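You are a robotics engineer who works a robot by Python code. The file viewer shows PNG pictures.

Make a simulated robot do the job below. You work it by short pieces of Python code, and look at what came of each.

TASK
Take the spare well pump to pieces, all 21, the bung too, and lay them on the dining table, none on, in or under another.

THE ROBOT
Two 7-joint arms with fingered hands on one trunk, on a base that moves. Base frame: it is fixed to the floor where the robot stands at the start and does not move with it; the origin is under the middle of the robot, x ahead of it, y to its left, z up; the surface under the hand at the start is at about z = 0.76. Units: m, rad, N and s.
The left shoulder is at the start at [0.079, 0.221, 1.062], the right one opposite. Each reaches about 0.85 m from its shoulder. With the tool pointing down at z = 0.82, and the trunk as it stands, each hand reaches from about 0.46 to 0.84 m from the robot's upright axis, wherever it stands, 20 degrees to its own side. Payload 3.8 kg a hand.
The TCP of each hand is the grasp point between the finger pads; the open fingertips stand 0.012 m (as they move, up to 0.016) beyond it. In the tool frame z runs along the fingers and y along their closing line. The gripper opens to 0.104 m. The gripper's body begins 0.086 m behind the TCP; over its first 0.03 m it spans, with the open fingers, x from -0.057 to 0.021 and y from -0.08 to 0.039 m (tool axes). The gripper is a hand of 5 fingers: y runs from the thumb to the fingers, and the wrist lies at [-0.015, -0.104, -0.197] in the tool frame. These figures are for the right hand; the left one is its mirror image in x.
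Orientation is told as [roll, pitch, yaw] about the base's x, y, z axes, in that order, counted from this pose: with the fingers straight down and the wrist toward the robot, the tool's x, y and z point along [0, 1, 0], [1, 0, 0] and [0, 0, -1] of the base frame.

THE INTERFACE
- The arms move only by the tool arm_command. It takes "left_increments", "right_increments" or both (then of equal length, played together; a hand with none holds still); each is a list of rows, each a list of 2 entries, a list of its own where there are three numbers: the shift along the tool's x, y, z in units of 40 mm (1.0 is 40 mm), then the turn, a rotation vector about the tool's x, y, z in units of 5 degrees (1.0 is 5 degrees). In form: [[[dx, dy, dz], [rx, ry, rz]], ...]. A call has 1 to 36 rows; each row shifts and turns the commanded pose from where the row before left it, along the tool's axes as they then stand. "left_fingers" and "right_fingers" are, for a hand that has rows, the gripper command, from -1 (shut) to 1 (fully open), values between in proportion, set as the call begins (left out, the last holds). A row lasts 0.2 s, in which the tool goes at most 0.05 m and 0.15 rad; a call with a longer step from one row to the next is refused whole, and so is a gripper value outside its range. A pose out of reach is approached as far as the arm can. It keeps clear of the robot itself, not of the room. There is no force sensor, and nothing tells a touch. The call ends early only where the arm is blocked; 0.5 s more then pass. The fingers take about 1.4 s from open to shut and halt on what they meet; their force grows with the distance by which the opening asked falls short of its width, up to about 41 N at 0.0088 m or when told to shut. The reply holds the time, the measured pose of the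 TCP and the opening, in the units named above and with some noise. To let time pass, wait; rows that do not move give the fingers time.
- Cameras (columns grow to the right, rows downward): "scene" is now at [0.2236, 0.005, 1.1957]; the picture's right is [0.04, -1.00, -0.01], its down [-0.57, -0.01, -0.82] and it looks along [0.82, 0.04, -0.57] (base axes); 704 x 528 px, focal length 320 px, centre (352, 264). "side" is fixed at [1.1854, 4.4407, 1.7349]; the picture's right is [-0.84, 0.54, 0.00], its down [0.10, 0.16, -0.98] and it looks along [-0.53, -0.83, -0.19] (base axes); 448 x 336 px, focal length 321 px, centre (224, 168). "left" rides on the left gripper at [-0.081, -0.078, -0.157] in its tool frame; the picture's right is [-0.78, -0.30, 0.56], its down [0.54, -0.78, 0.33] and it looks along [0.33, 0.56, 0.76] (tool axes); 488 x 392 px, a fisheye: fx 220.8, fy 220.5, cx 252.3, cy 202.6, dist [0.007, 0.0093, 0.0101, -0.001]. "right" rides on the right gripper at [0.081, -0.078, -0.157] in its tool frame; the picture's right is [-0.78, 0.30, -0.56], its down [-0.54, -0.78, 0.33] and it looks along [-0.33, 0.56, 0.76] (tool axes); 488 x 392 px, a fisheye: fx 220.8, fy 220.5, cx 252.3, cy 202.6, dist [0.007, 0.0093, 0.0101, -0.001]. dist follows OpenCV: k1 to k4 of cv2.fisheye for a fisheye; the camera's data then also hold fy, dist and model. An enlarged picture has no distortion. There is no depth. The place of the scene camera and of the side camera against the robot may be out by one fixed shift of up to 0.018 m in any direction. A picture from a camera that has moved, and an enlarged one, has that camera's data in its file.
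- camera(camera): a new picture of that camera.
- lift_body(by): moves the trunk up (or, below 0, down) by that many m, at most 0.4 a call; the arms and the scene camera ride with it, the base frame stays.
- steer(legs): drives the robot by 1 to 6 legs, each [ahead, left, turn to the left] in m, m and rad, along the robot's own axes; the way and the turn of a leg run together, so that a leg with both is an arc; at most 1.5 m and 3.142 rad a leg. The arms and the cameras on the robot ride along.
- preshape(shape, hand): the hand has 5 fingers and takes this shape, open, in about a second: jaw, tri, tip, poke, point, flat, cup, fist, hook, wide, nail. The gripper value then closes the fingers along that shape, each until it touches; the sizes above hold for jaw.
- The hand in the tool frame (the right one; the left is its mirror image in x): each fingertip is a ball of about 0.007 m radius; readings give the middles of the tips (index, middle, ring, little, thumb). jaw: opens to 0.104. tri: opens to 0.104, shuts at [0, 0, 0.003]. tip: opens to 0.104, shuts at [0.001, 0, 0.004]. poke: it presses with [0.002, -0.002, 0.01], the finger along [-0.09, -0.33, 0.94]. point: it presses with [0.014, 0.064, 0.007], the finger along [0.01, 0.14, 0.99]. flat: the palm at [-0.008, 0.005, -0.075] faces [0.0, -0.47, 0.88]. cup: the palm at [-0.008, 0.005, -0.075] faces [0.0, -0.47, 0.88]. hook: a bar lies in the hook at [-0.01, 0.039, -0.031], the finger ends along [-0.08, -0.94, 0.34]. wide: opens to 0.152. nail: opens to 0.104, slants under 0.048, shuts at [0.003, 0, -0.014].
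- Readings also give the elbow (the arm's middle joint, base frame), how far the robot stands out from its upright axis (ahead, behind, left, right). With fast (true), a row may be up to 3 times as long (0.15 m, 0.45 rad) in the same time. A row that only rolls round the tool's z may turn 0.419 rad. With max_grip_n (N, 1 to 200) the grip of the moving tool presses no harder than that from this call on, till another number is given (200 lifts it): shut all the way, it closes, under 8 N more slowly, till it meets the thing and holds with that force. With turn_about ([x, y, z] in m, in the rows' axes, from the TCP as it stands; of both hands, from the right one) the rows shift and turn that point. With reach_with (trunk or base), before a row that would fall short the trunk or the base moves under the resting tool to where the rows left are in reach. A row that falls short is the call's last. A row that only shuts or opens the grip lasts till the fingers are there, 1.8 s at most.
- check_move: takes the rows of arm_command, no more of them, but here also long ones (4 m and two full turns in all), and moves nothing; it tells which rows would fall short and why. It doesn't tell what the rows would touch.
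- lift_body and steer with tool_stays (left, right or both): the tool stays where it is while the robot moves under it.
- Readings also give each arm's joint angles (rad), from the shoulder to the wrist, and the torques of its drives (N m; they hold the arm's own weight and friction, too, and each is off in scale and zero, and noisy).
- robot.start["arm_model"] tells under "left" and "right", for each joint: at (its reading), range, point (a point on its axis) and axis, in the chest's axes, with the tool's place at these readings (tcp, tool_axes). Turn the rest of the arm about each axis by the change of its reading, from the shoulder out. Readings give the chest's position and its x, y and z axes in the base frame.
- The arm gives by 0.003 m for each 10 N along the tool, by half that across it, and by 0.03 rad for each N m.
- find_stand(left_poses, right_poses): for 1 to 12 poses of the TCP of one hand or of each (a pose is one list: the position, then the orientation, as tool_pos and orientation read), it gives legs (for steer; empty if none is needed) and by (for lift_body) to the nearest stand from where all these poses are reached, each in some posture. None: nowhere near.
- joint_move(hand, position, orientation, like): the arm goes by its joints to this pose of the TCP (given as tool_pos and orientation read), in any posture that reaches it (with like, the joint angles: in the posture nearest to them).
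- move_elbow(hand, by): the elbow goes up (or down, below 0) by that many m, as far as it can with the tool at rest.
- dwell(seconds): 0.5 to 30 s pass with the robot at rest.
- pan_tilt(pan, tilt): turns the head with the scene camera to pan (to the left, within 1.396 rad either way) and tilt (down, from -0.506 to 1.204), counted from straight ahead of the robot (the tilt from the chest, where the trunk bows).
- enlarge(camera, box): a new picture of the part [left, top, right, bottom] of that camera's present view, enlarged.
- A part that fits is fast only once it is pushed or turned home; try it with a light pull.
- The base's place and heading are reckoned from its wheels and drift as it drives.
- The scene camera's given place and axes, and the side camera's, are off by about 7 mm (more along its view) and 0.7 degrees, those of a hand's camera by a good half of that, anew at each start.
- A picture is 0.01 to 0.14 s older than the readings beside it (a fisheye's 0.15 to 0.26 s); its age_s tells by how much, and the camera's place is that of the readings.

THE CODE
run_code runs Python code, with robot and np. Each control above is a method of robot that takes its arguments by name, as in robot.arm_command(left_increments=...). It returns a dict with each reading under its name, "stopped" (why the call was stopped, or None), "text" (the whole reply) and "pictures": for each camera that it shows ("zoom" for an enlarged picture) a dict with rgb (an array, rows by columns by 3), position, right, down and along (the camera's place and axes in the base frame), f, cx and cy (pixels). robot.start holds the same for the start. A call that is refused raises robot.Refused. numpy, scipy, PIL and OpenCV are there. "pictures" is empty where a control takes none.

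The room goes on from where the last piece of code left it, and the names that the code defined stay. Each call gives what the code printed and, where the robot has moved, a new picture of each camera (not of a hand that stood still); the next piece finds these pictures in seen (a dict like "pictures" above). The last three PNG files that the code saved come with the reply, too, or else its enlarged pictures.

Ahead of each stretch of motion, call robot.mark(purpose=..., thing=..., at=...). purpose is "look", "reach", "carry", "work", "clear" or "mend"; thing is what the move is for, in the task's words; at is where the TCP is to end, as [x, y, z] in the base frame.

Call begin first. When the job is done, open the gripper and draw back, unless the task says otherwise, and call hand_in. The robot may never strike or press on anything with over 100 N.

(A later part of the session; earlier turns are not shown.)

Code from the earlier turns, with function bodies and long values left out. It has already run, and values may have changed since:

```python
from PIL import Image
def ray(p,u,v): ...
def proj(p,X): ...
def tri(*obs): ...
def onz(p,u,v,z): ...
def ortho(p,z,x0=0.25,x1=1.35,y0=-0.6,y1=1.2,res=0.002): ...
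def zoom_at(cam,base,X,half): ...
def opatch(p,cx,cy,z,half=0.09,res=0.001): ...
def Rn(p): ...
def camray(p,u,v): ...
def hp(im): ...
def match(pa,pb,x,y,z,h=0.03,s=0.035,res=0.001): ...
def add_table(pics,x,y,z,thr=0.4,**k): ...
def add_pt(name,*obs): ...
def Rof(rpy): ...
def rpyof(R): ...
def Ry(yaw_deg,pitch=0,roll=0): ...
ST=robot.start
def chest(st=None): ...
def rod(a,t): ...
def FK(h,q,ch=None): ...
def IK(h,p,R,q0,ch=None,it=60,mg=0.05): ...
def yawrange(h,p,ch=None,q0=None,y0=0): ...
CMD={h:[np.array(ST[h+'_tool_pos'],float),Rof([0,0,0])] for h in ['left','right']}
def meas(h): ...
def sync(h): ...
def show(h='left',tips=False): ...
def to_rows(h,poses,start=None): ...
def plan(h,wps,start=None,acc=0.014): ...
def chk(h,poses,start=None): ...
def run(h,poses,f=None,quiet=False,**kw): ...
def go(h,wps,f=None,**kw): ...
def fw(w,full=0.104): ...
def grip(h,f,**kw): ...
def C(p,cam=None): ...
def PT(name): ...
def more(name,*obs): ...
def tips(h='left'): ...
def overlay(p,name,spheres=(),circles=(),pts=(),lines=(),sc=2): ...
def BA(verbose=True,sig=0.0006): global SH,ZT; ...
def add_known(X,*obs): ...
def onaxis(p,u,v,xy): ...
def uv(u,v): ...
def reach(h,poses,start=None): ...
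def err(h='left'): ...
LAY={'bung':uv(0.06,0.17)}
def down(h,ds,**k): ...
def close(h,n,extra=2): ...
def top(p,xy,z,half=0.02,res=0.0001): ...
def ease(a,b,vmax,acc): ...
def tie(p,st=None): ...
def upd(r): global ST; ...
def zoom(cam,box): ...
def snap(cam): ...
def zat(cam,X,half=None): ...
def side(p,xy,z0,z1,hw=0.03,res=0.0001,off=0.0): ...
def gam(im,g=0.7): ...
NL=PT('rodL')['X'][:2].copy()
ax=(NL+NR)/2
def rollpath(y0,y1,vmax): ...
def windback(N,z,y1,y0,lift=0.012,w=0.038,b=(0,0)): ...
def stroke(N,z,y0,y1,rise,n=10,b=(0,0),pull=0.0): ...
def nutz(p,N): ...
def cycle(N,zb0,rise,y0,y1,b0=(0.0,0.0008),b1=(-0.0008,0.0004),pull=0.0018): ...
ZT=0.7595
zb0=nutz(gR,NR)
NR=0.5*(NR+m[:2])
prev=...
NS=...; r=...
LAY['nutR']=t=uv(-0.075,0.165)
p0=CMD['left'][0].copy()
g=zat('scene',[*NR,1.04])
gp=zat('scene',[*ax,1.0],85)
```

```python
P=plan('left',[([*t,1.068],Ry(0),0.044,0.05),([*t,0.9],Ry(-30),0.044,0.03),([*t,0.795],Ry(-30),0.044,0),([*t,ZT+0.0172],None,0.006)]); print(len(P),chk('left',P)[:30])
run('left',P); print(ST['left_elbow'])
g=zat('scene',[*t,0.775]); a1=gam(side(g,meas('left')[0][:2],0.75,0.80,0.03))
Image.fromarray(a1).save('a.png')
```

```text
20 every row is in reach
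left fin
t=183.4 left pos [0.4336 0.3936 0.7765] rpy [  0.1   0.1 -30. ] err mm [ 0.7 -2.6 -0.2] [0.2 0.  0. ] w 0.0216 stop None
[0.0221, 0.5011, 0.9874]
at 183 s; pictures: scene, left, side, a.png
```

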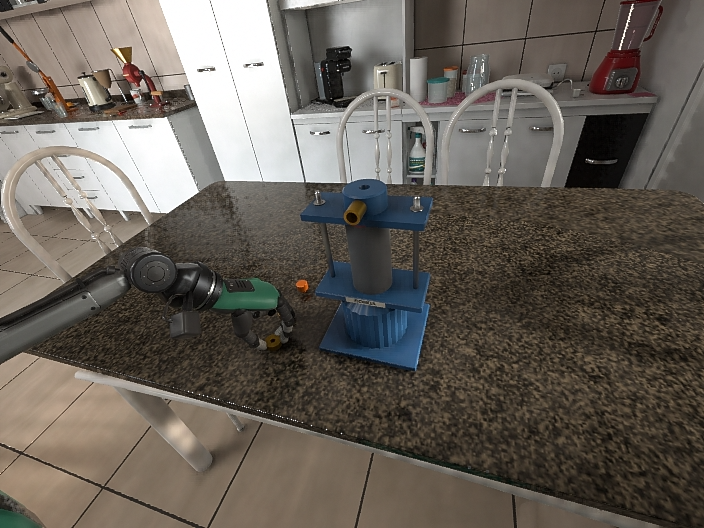

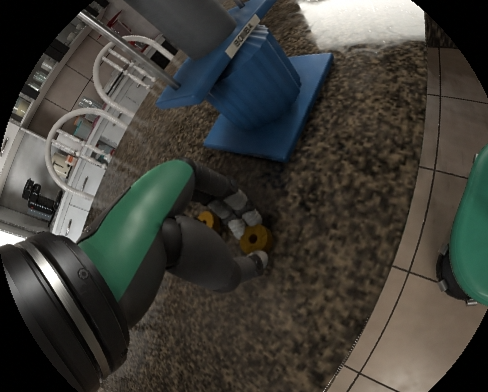

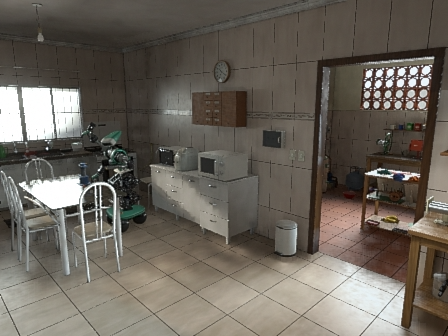

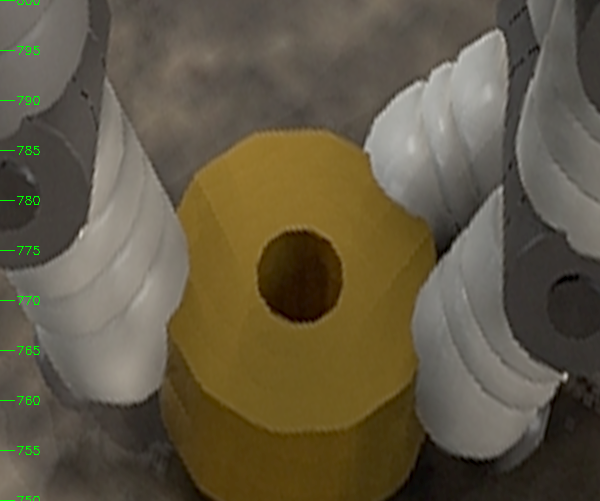

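```python
down('left',[0.0007])
robot.mark(purpose='clear',thing='right tie-rod nut',at=[*t,0.83])
grip('left',fw(0.040))
robot.mark(purpose='reach',thing='left washer',at=[*NL,0.995])
P=plan('left',[([*t,0.82],None,0.02,0.01),([*t,1.06],Ry(-10),0.044,0.07),([*NL,1.06],Ry(9),0.035)])
run('left',P)
upd(robot.preshape(shape='nail',hand='left')); show('left',True)
go('left',[([*NL,1.03],None,0.012)],fw(0.028)); show('left',True)
g=zat('scene',[*NL,1.04],70); T=tips(); overlay(g,'a.png',[(x,0.007) for x in T[[0,4]]],sc=2)
g0=zat('left',[*NL,1.015],50); overlay(g0,'b.png',[(x,0.007) for x in T[[0,4]]],[([*NL,0.9968],0.008),([*NL,1.0135],0.003)],sc=2)
```

```text
t=183.6 left pos [0.4334 0.3936 0.7764] rpy [  0.    0.1 -29.9] err mm [ 0.5 -2.6  0.4] [0.  0.  0.1] w 0.0216 stop None
t=185.1 left pos [0.4319 0.3942 0.7755] rpy [  0.    0.1 -29.9] err mm [-1.  -2.  -0.5] [0.  0.  0.1] w 0.0403 stop None
t=188.0 left pos [0.5273 0.3119 1.0591] rpy [-0.1  0.3  9.2] err mm [ 1.3 -0.9 -0.9] [-0.1  0.3  0.2] w 0.041 stop None
t=188.9 left pos [0.5276 0.3122 1.0586] rpy [-0.1  0.2  9.1] err mm [ 1.6 -0.6 -1.4] [-0.1  0.2  0.1] w 0.0982 stop None
  tips [[0.0, 0.0585, 0.0016], [0.0093, -0.0043, -0.0439], [0.0248, -0.0072, -0.0559], [0.0369, -0.0074, -0.0618], [-0.0001, -0.0592, 0.0024]] 
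  q [-0.461, 1.904, 1.18, 1.925, 1.504, -1.436, 0.812] tau [10.64, 6.11, 8.46, -2.65, -0.55, 0.53, -0.03] chest [0.0419, -0.0005, 1.0703]
t=190.0 left pos [0.526  0.3121 1.0314] rpy [-0.1  0.2  9.1] err mm [ 0.  -0.7  1.4] [-0.1  0.2  0.1] w 0.0388 stop None
t=190.0 left pos [0.526  0.3121 1.0314] rpy [-0.1  0.2  9.1] err mm [ 0.  -0.7  1.4] [-0.1  0.2  0.1] w 0.0388 stop None
  tips [[-0.0023, 0.0253, -0.0127], [0.0097, -0.0034, -0.0468], [0.0248, -0.0072, -0.0559], [0.0369, -0.0074, -0.0618], [-0.0013, -0.0221, -0.0153]] 
  q [-0.482, 1.864, 1.14, 1.984, 1.457, -1.393, 0.841] tau [10.14, 6.51, 8.1, -2.45, -0.67, 0.66, 0.02] chest [0.0419, -0.0005, 1.0703]
at 190 s; pictures: scene, left, side, a.png, b.png
```

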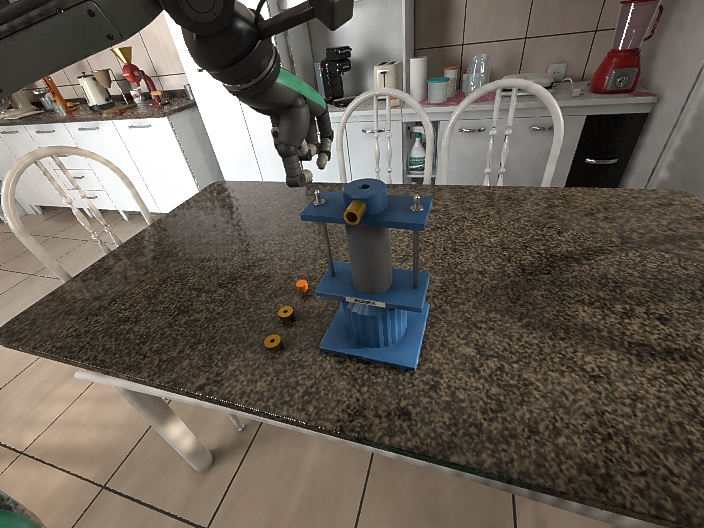

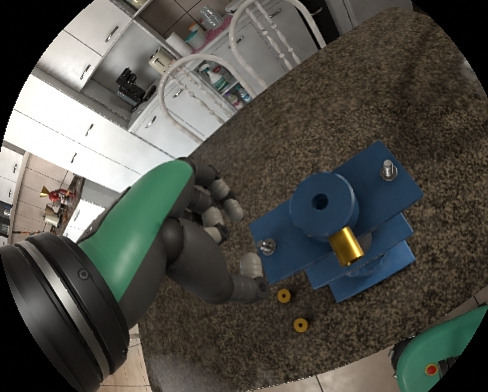

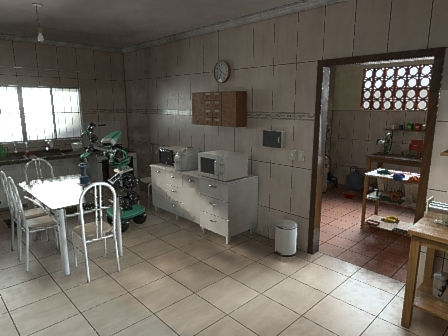

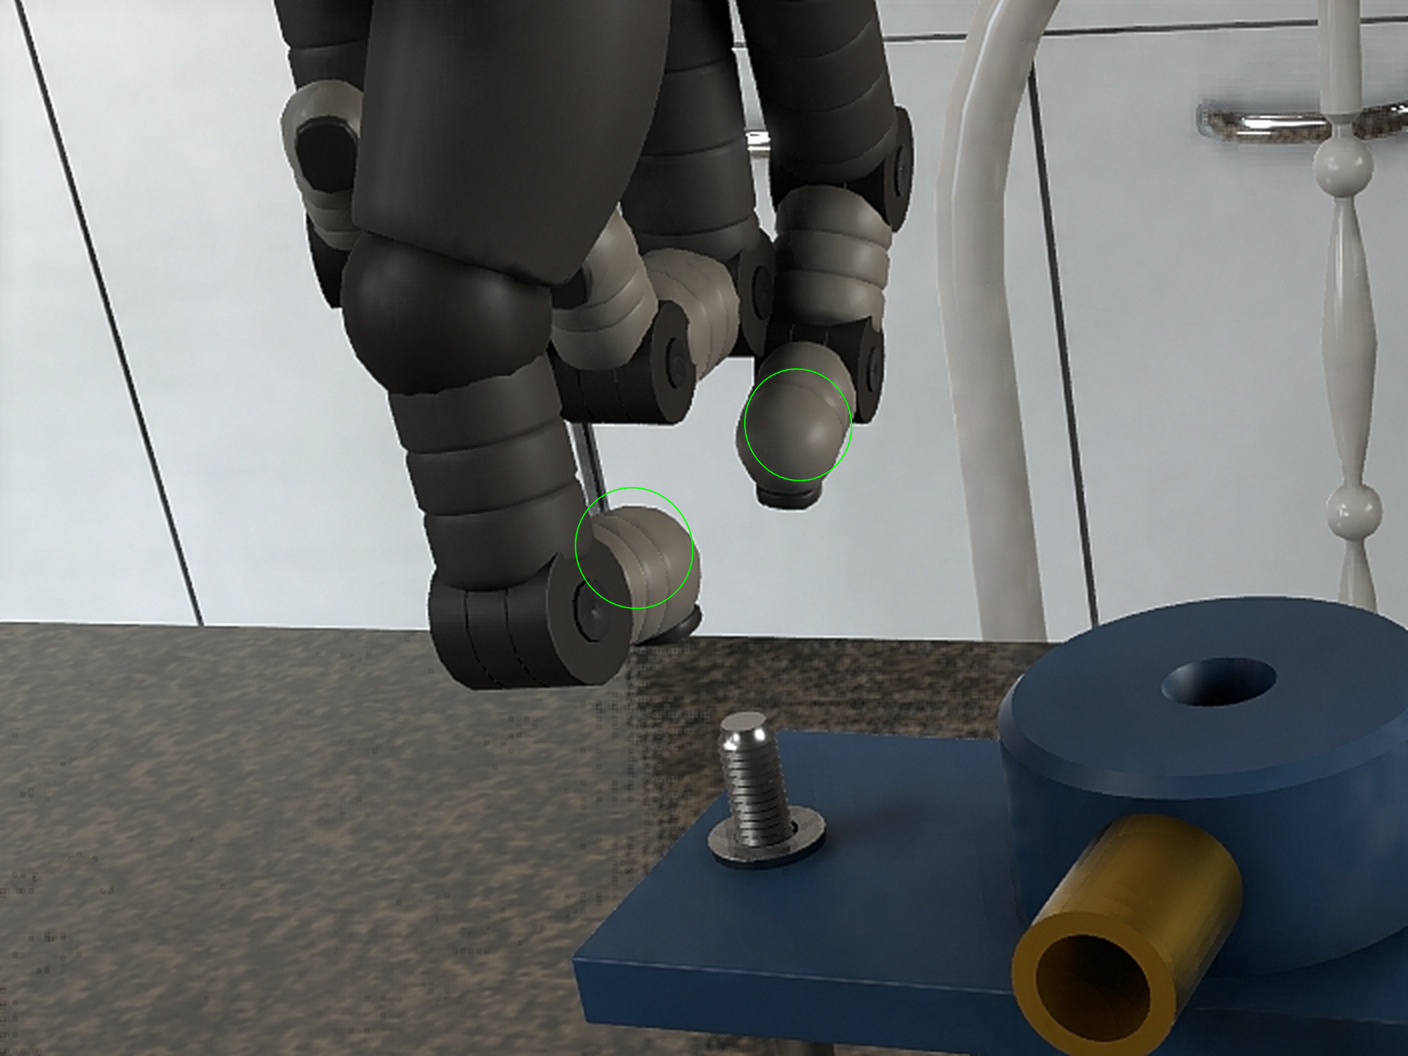

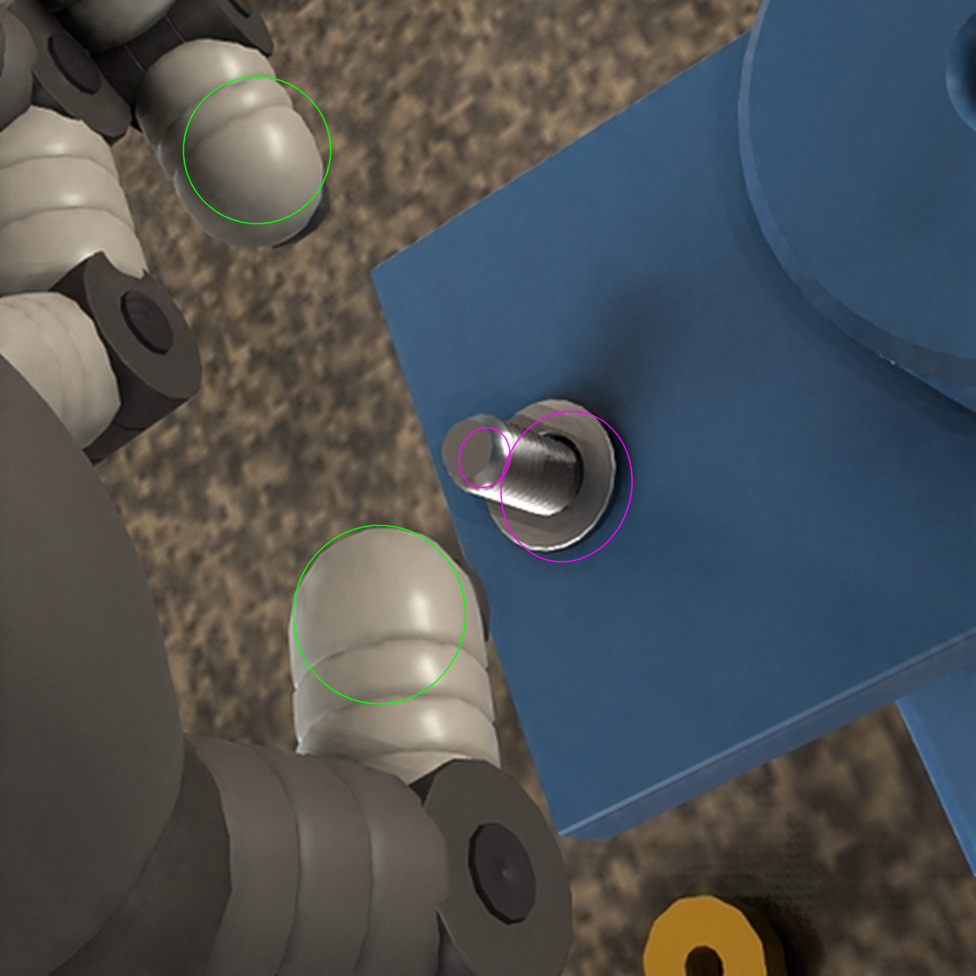

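```python
g=zat('scene',[*NL,1.04],59); T=tips()
g0=zat('left',T[[0,4]].mean(0),50)
gr=zat('right',[*NL,1.03],41)
Image.fromarray(gam(g['rgb'])).resize((1408,1056),Image.LANCZOS).save('a.png'); Image.fromarray(np.hstack([g0['rgb'],gr['rgb']])).resize((1952,976),Image.LANCZOS).save('b.png')
print(T[[0,4]])
```

```text
[[0.55138053 0.31385334 1.04402634]
 [0.5044276  0.30733968 1.04676752]]
at 190 s; pictures: a.png, b.png
```

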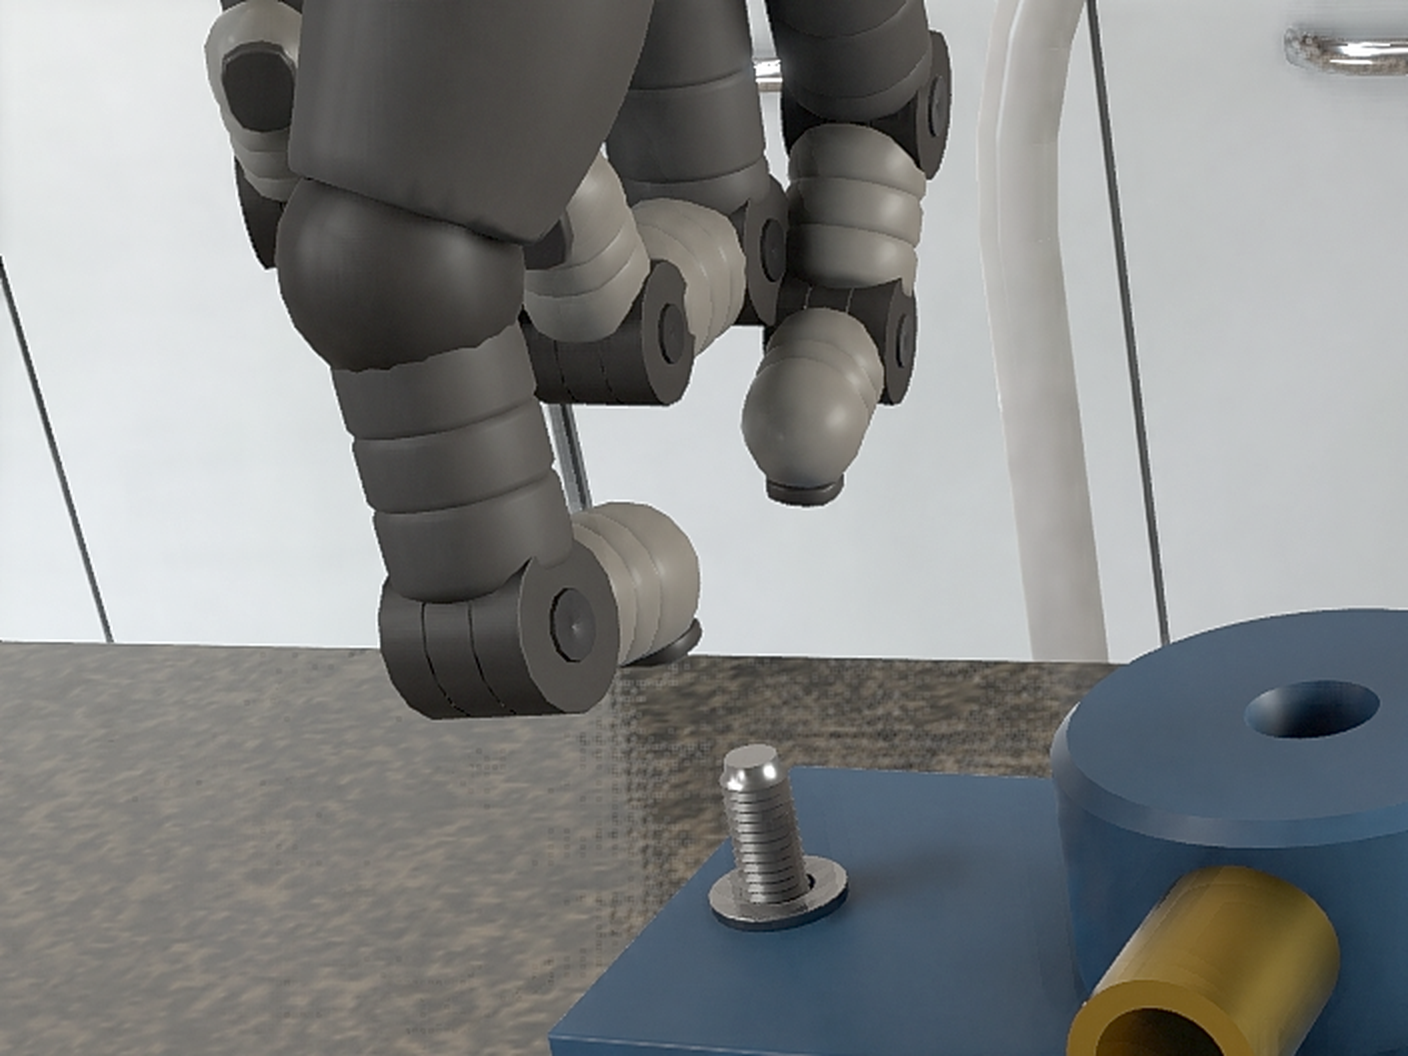

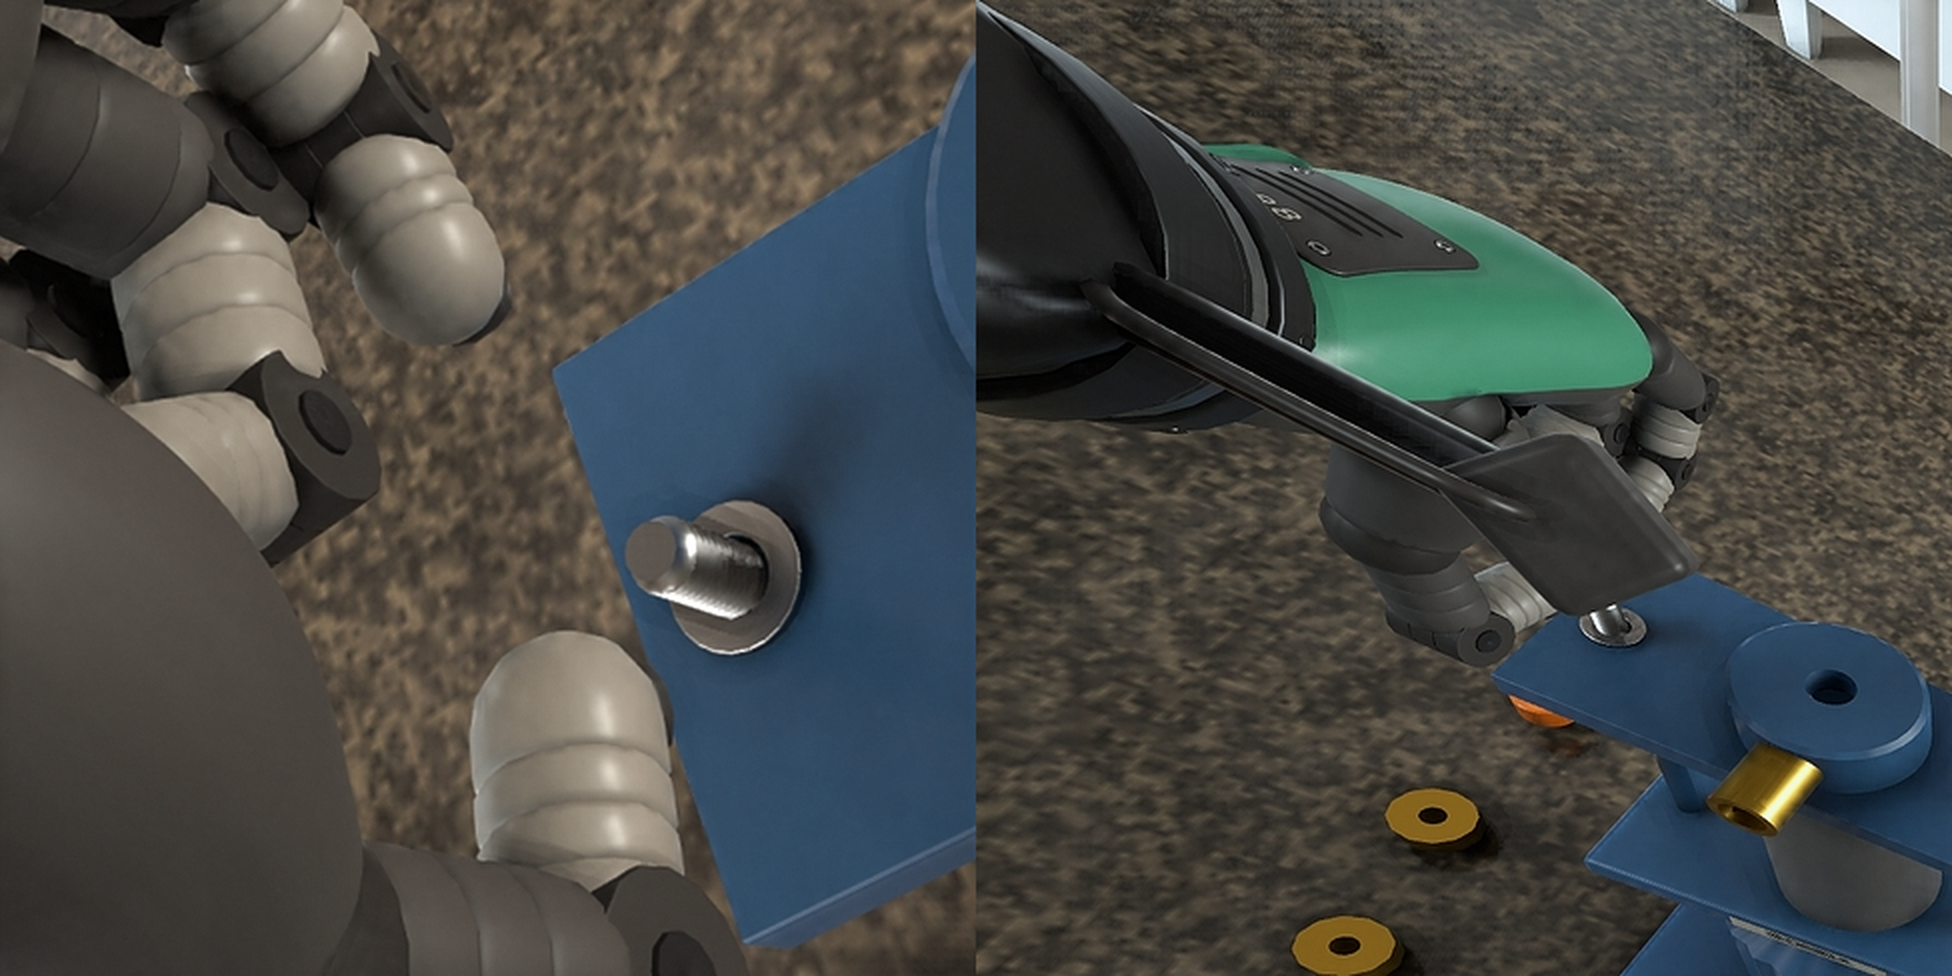

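```python
R=Ry(9); WL=NL+np.array([0.0,-0.0004])
tg=np.array([*WL,0.0])-R@[-0.0022,0.001,0]
go('left',[([tg[0],tg[1],0.9965],None,0.009)]); show('left',True)
def wlook(N,z=0.9968):
    g=zat('scene',[*N,1.005],59); T=tips(); g0=zat('left',[*N,1.0],45)
    a=overlay(g,None,[(x,0.007) for x in T[[0,4]]],sc=2)[250:850,350:1050]; b=overlay(g0,None,[(x,0.007) for x in T[[0,4]]],[([*N,z],0.008)],sc=2)[188:788,138:838]
    Image.fromarray(gam(np.hstack([a,b]),0.8)).save('a.png'); print('tips',T[[0,4]].round(4).tolist()); return g,g0
g,g0=wlook(NL)
```

```text
t=191.6 left pos [0.5264 0.3123 0.9948] rpy [-0.1  0.2  9.1] err mm [ 1.8 -2.1 -1.7] [-0.1  0.2  0.1] w 0.029 stop None
t=191.6 left pos [0.5264 0.3123 0.9948] rpy [-0.1  0.2  9.1] err mm [ 1.8 -2.1 -1.7] [-0.1  0.2  0.1] w 0.029 stop None
  tips [[-0.0009, 0.0204, -0.0134], [0.0097, -0.0034, -0.0468], [0.0248, -0.0072, -0.0559], [0.0369, -0.0074, -0.0618], [-0.002, -0.0217, -0.0149]] 
  q [-0.511, 1.82, 1.089, 2.044, 1.393, -1.337, 0.873] tau [10.6, 5.64, 8.48, -1.81, -0.63, 0.56, 0.02] chest [0.042, -0.0005, 1.0703]
tips [[0.5467, 0.3147, 1.0081], [0.5053, 0.3069, 1.0098]]
at 192 s; pictures: scene, left, side, a.png
```

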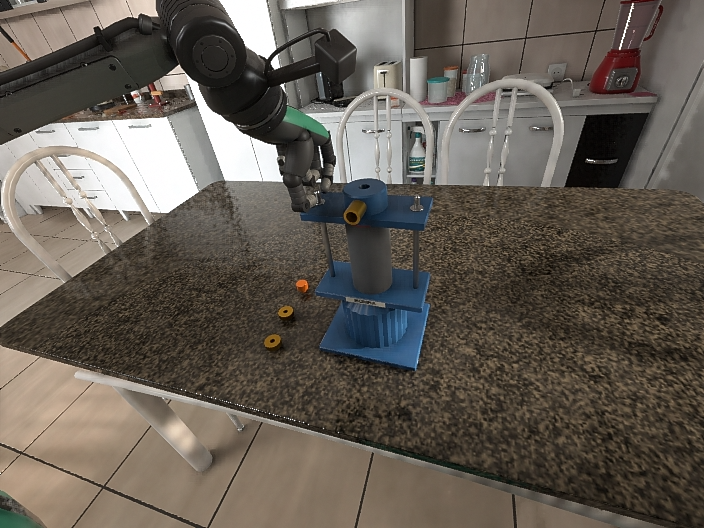

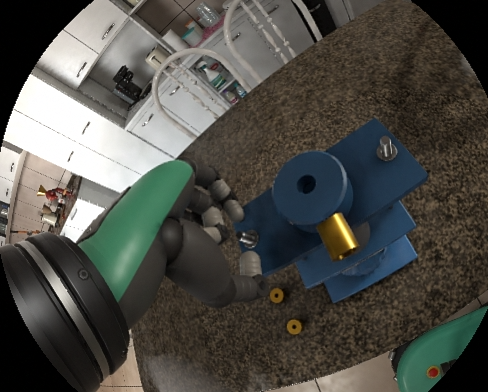

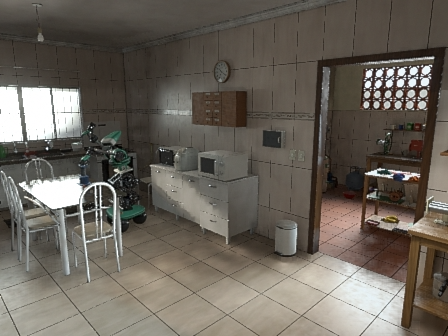

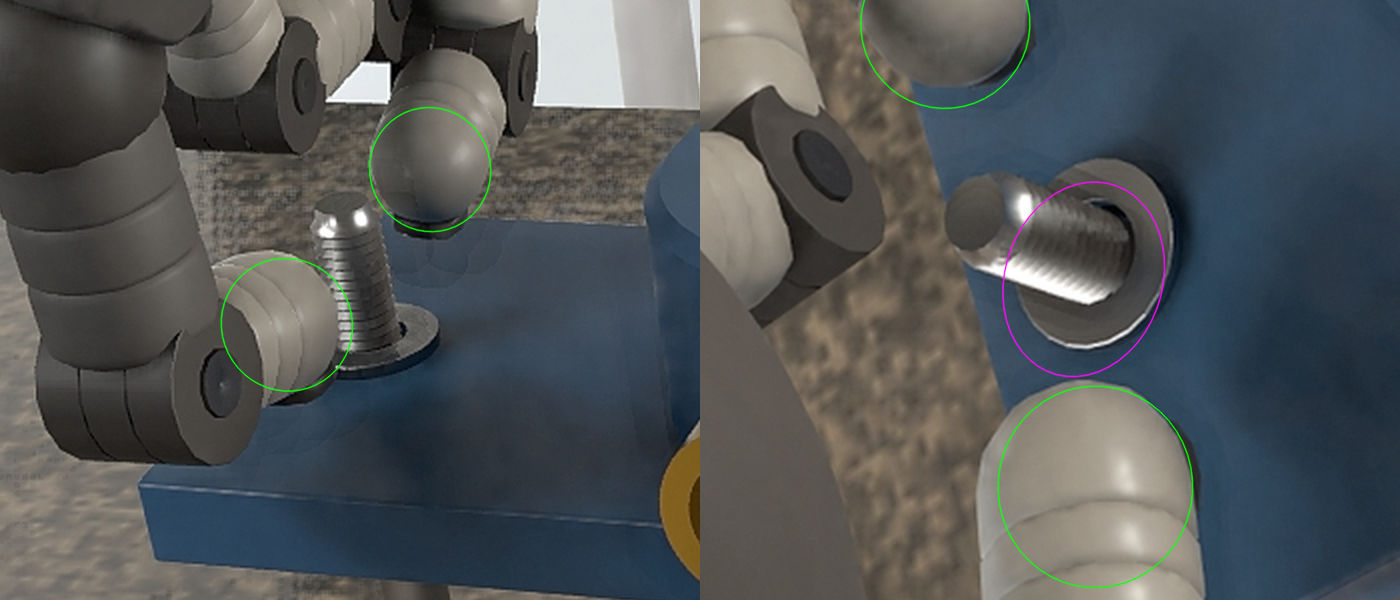

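```python
print(onz(C(g0),535/2,442/2,0.9968))
p0=CMD['left'][0].copy()
run('left',[(p0+[0.0003,0.001,-0.002],R),(p0+[0.0005,0.0016,-0.004],R),(p0+[0.0005,0.0016,-0.0055],R),(p0+[0.0005,0.0016,-0.0063],R)]); show('left',True)
robot.mark(purpose='work',thing='left washer',at=[*NL,0.99])
g,g0=wlook(NL)
```

```text
[0.5274 0.311  0.9968]
t=192.5 left pos [0.5243 0.3149 0.9891] rpy [-0.1  0.2  9.1] err mm [-0.8 -1.1 -1.1] [-0.1  0.2  0.1] w 0.029 stop None
t=192.5 left pos [0.5243 0.3149 0.9891] rpy [-0.1  0.2  9.1] err mm [-0.8 -1.1 -1.1] [-0.1  0.2  0.1] w 0.029 stop None
  tips [[-0.0009, 0.0204, -0.0134], [0.0097, -0.0034, -0.0468], [0.0248, -0.0072, -0.0559], [0.0369, -0.0074, -0.0618], [-0.002, -0.0217, -0.0149]] 
  q [-0.517, 1.812, 1.08, 2.049, 1.381, -1.326, 0.874] tau [10.83, 5.54, 8.73, -1.72, -0.64, 0.58, 0.05] chest [0.042, -0.0005, 1.0703]
tips [[0.5446, 0.3173, 1.0024], [0.5032, 0.3095, 1.0041]]
at 193 s; pictures: scene, left, side, a.png
```

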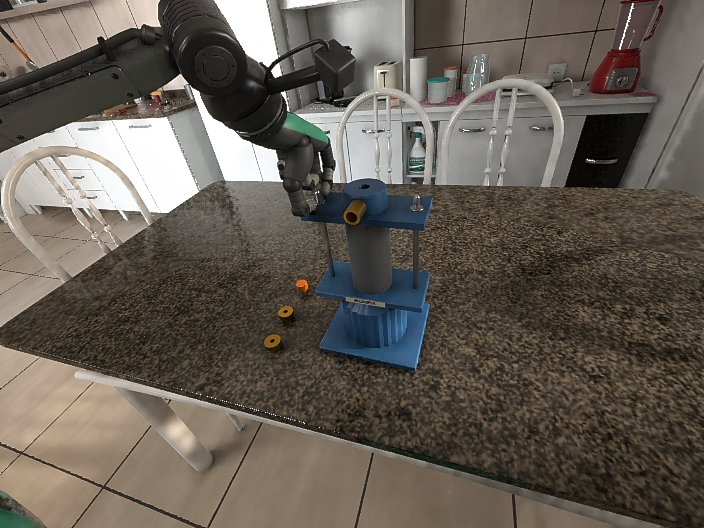

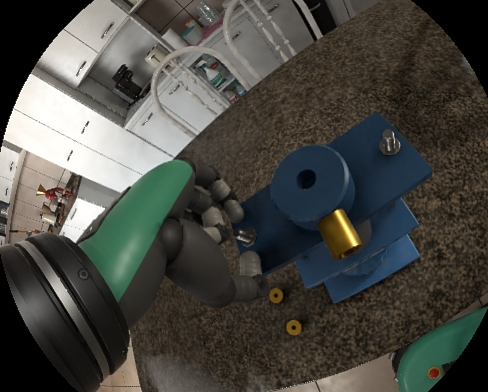

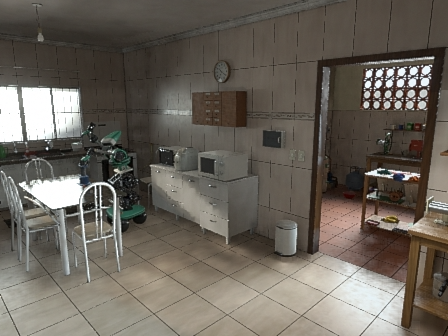

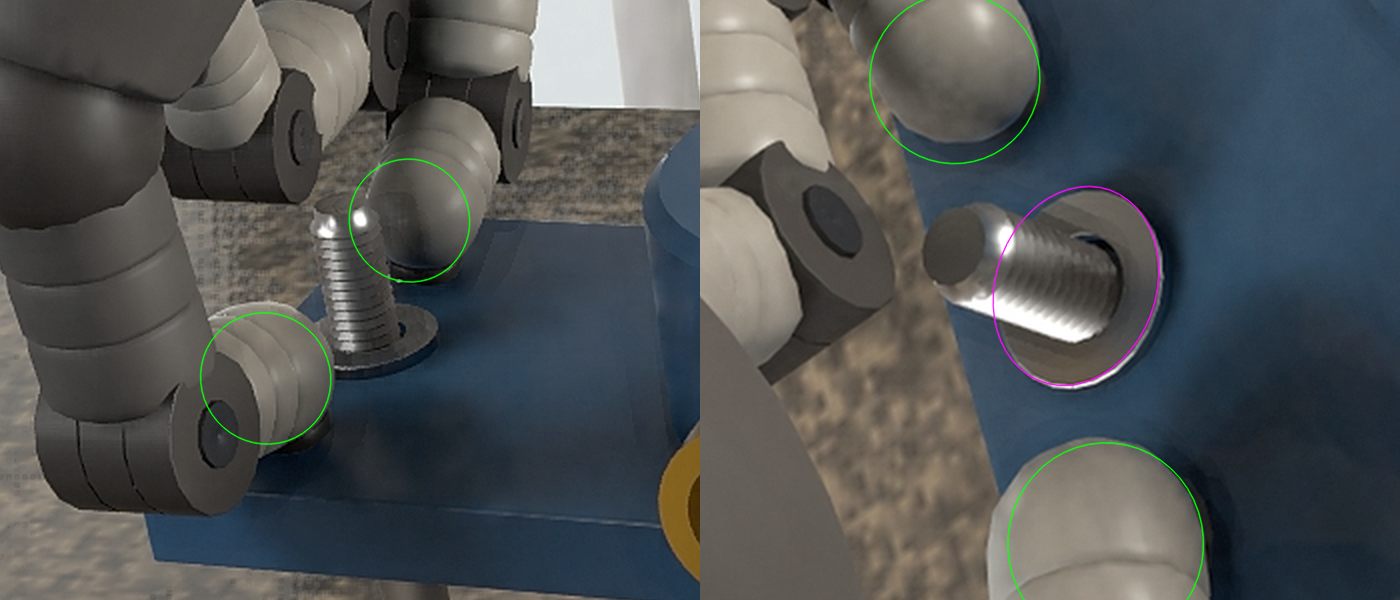

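```python
CMD['left'][0]=CMD['left'][0]+[0.0001,-0.00085,-0.0009]   # mean offset of the readings
down('left',[0.0013]); show('left',True)
grip('left',-1,max_grip_n=5); show('left',True)
g,g0=wlook(NL)
```

```text
t=193.0 left pos [0.5249 0.3148 0.9885] rpy [-0.1  0.   8.9] err mm [-0.3 -0.4  0.5] [-0.1 -0.  -0.1] w 0.0287 stop None
t=193.0 left pos [0.5249 0.3148 0.9885] rpy [-0.1  0.   8.9] err mm [-0.3 -0.4  0.5] [-0.1 -0.  -0.1] w 0.0287 stop None
  tips [[-0.0009, 0.0204, -0.0134], [0.0097, -0.0034, -0.0468], [0.0248, -0.0072, -0.0559], [0.0369, -0.0074, -0.0618], [-0.002, -0.0217, -0.0149]] 
  q [-0.517, 1.81, 1.079, 2.051, 1.379, -1.323, 0.874] tau [9.31, 5.47, 7.92, -1.55, -0.49, 0.5, 0.01] chest [0.0419, -0.0006, 1.0704]
t=193.9 left pos [0.5253 0.3151 0.9888] rpy [-0.2  0.   9.1] err mm [ 0.1 -0.1  0.8] [-0.2 -0.   0.1] w 0.0145 stop None
t=193.9 left pos [0.5253 0.3151 0.9888] rpy [-0.2  0.   9.1] err mm [ 0.1 -0.1  0.8] [-0.2 -0.   0.1] w 0.0145 stop None
  tips [[-0.0035, 0.0137, -0.0129], [0.0097, -0.0034, -0.0468], [0.0248, -0.0072, -0.0559], [0.0369, -0.0074, -0.0618], [-0.0034, -0.0152, -0.0149]] 
  q [-0.517, 1.81, 1.079, 2.049, 1.379, -1.323, 0.874] tau [9.17, 6.53, 7.46, -1.12, 0.1, 0.24, -0.09] chest [0.0419, -0.0005, 1.0704]
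tips [[0.5394, 0.3138, 1.0017], [0.5108, 0.3094, 1.0037]]
at 194 s; pictures: scene, left, side, a.png
```

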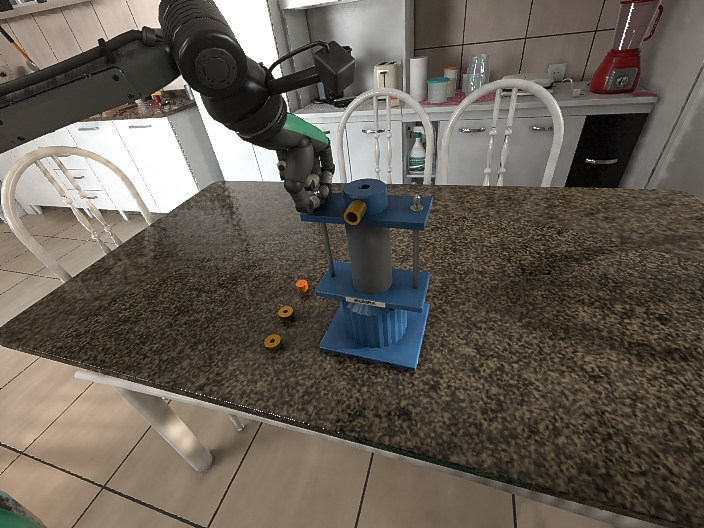

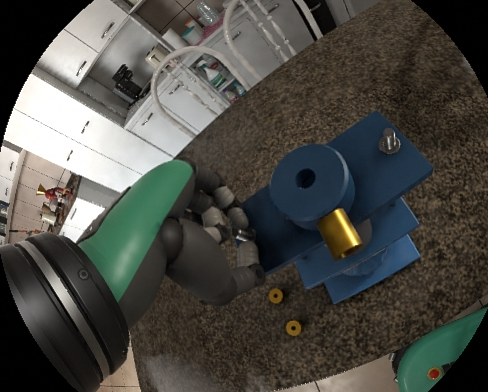

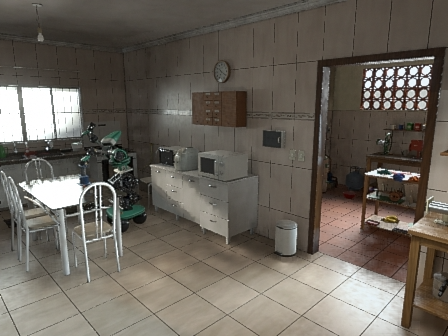

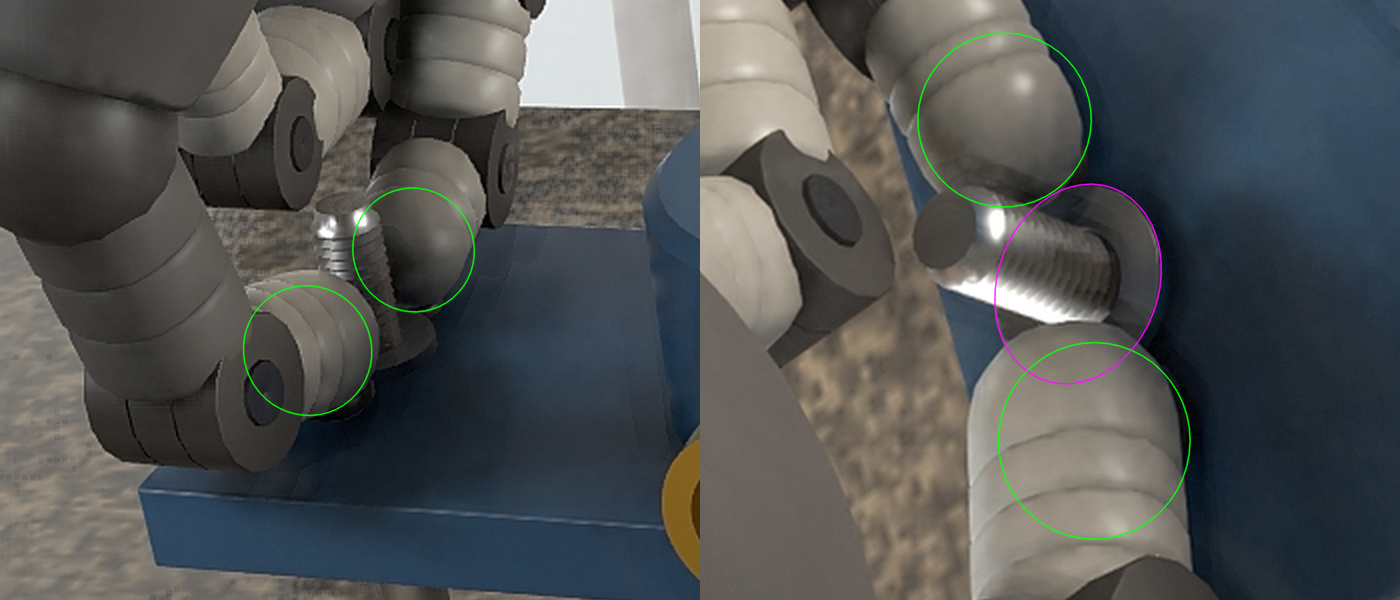

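```python
LAY['washL']=t=uv(-0.13,0.23)
robot.mark(purpose='carry',thing='left washer',at=[*t,0.756])
p0=CMD['left'][0].copy()
run('left',[(p0+[0,0,d],R) for d in (0.0005,0.002,0.005,0.008)]); show('left',True)
g,g0=wlook(NL,0.9968+0.007)
```

```text
t=195.5 left pos [0.5246 0.3137 0.996 ] rpy [-0.1  0.1  8.9] err mm [-0.6 -1.5 -0. ] [-0.1  0.1 -0.1] w 0.0084 stop None
t=195.5 left pos [0.5246 0.3137 0.996 ] rpy [-0.1  0.1  8.9] err mm [-0.6 -1.5 -0. ] [-0.1  0.1 -0.1] w 0.0084 stop None
  tips [[-0.0027, 0.0103, -0.0134], [0.0092, -0.0032, -0.0533], [0.0249, -0.0061, -0.0622], [0.0357, -0.0078, -0.0665], [-0.0011, -0.0098, -0.0152]] 
  q [-0.504, 1.822, 1.084, 2.04, 1.396, -1.335, 0.869] tau [10.85, 6.5, 8.73, -1.96, -0.49, 0.42, 0.01] chest [0.042, -0.0006, 1.0703]
tips [[0.5352, 0.3127, 1.0094], [0.5151, 0.3111, 1.0112]]
at 196 s; pictures: scene, left, side, a.png
```

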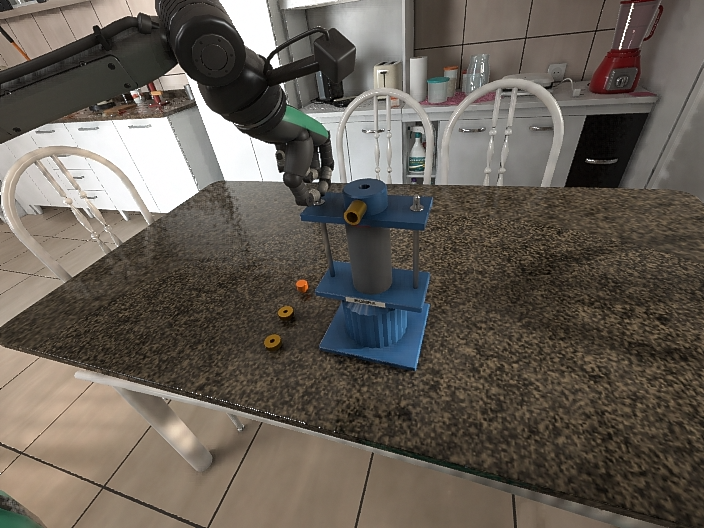

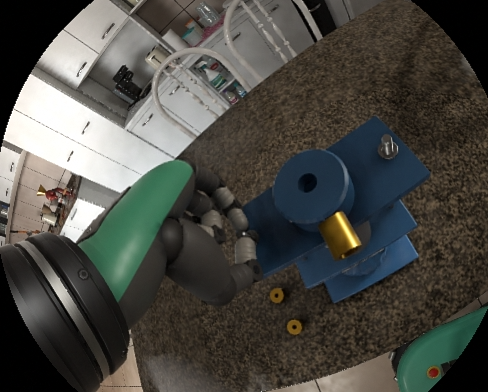

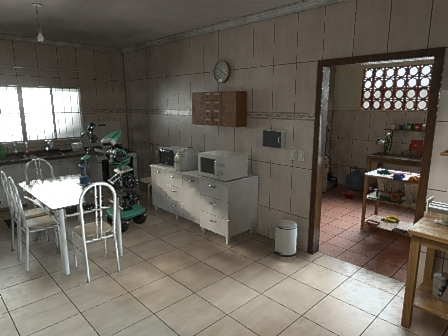

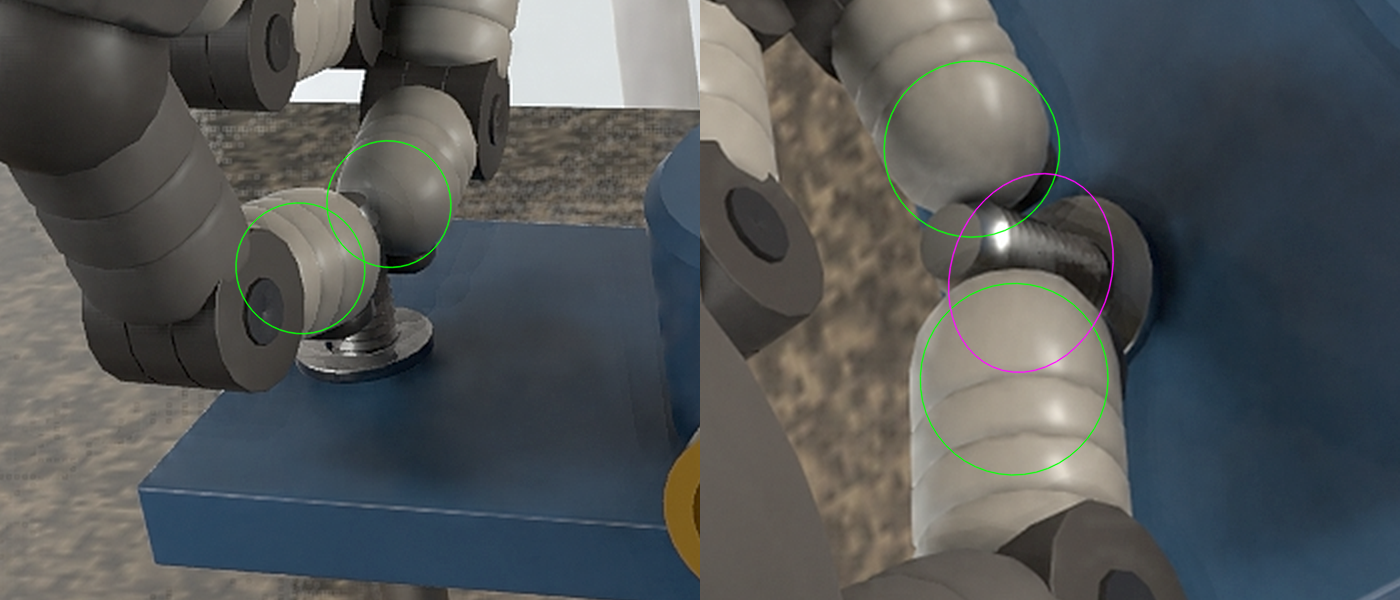

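```python
robot.mark(purpose='mend',thing='left washer',at=[*NL,0.987])
pw=p0.copy(); pw[2]=0.9868
run('left',[tuple(CMD['left'])]+[(np.array([pw[0],pw[1],z]),R) for z in (0.993,0.990,0.988,0.9868)],fw(0.025)); show('left',True)
run('left',[tuple(CMD['left'])]*6,-1,max_grip_n=5); show('left',True)
g,g0=wlook(NL)
```

```text
t=197.5 left pos [0.5245 0.3139 0.988 ] rpy [-0.2  0.   9.1] err mm [-0.7 -1.3  1.2] [-0.2 -0.   0.1] w 0.0252 stop None
t=197.5 left pos [0.5245 0.3139 0.988 ] rpy [-0.2  0.   9.1] err mm [-0.7 -1.3  1.2] [-0.2 -0.   0.1] w 0.0252 stop None
  tips [[-0.0031, 0.0194, -0.0137], [0.0091, -0.0037, -0.0476], [0.0248, -0.0067, -0.0565], [0.0366, -0.0087, -0.062], [-0.0024, -0.0203, -0.015]] 
  q [-0.513, 1.812, 1.072, 2.051, 1.377, -1.319, 0.878] tau [8.76, 5.49, 7.47, -1.39, -0.23, 0.42, -0.02] chest [0.0416, -0.0006, 1.0704]
t=199.5 left pos [0.5259 0.3142 0.9891] rpy [-0.2 -0.1  9.1] err mm [ 0.7 -1.   2.3] [-0.2 -0.1  0.1] w 0.0114 stop None
t=199.5 left pos [0.5259 0.3142 0.9891] rpy [-0.2 -0.1  9.1] err mm [ 0.7 -1.   2.3] [-0.2 -0.1  0.1] w 0.0114 stop None
  tips [[-0.003, 0.0138, -0.0143], [0.0096, -0.0039, -0.0538], [0.0247, -0.0073, -0.0612], [0.0358, -0.0067, -0.0679], [-0.0028, -0.0144, -0.0146]] 
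  q [-0.513, 1.813, 1.072, 2.051, 1.377, -1.319, 0.878] tau [8.71, 6.33, 7.14, -0.94, 0.08, 0.07, -0.08] chest [0.042, -0.0006, 1.0703]
tips [[0.54, 0.3134, 1.0034], [0.5121, 0.3092, 1.0037]]
at 199 s; pictures: scene, left, side, a.png
```

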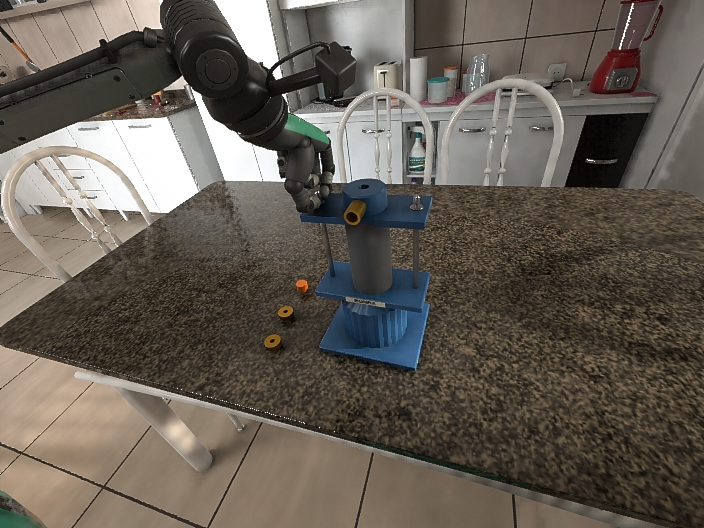

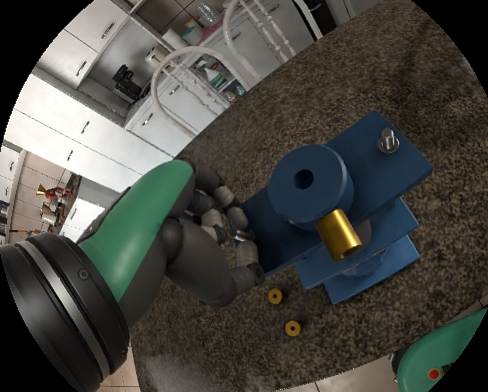

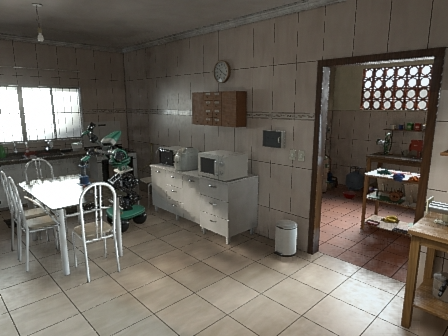

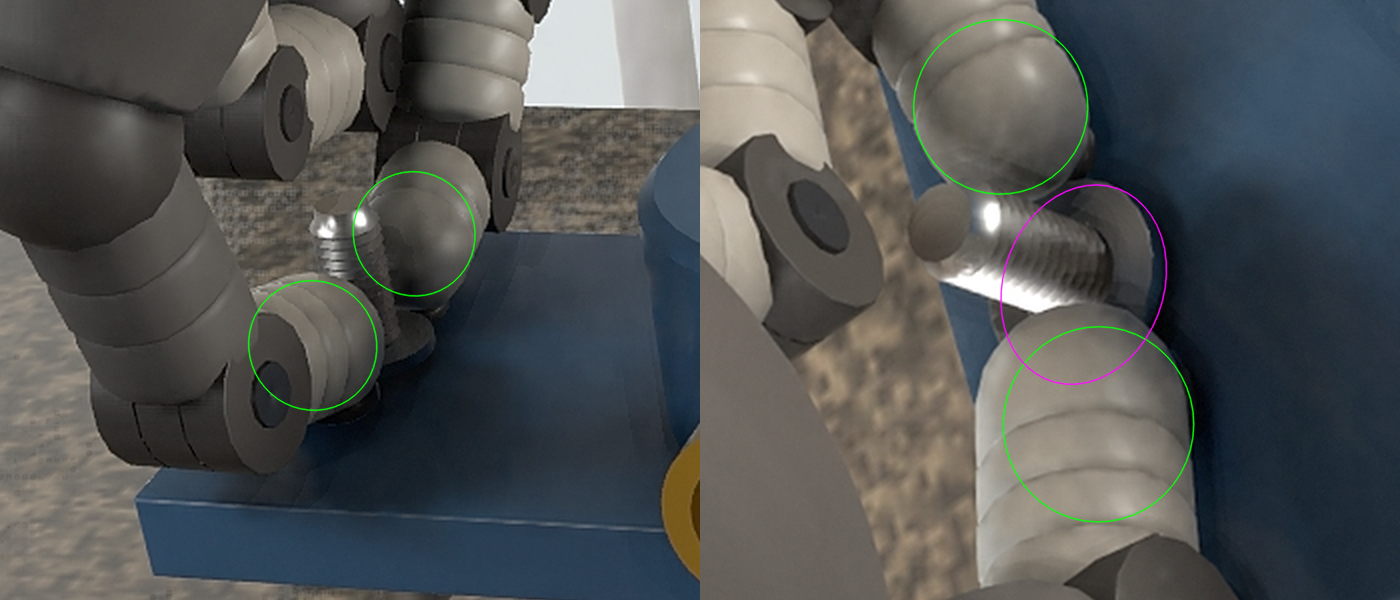

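```python
robot.mark(purpose='carry',thing='left washer',at=[*t,0.756])
p0=CMD['left'][0].copy()
run('left',[(p0+[0,0,d],R) for d in (0.002,0.005,0.008,0.010)]); show('left',True)
g,g0=wlook(NL,0.9968+0.007)
```

```text
t=200.8 left pos [0.5253 0.3136 0.9974] rpy [-0.1  0.1  8.9] err mm [ 0.1 -1.6  0.6] [-0.1  0.1 -0.1] w 0.009 stop None
t=200.8 left pos [0.5253 0.3136 0.9974] rpy [-0.1  0.1  8.9] err mm [ 0.1 -1.6  0.6] [-0.1  0.1 -0.1] w 0.009 stop None
  tips [[-0.0043, 0.0108, -0.0145], [0.0096, -0.0039, -0.0538], [0.0252, -0.0057, -0.062], [0.0364, -0.0053, -0.067], [-0.0032, -0.0103, -0.0166]] 
  q [-0.497, 1.82, 1.079, 2.04, 1.398, -1.335, 0.867] tau [9.97, 6.21, 8.78, -2.0, -0.35, 0.34, -0.07] chest [0.0422, -0.0005, 1.0703]
tips [[0.5367, 0.311, 1.0119], [0.5157, 0.3089, 1.014]]
at 201 s; pictures: scene, left, side, a.png
```

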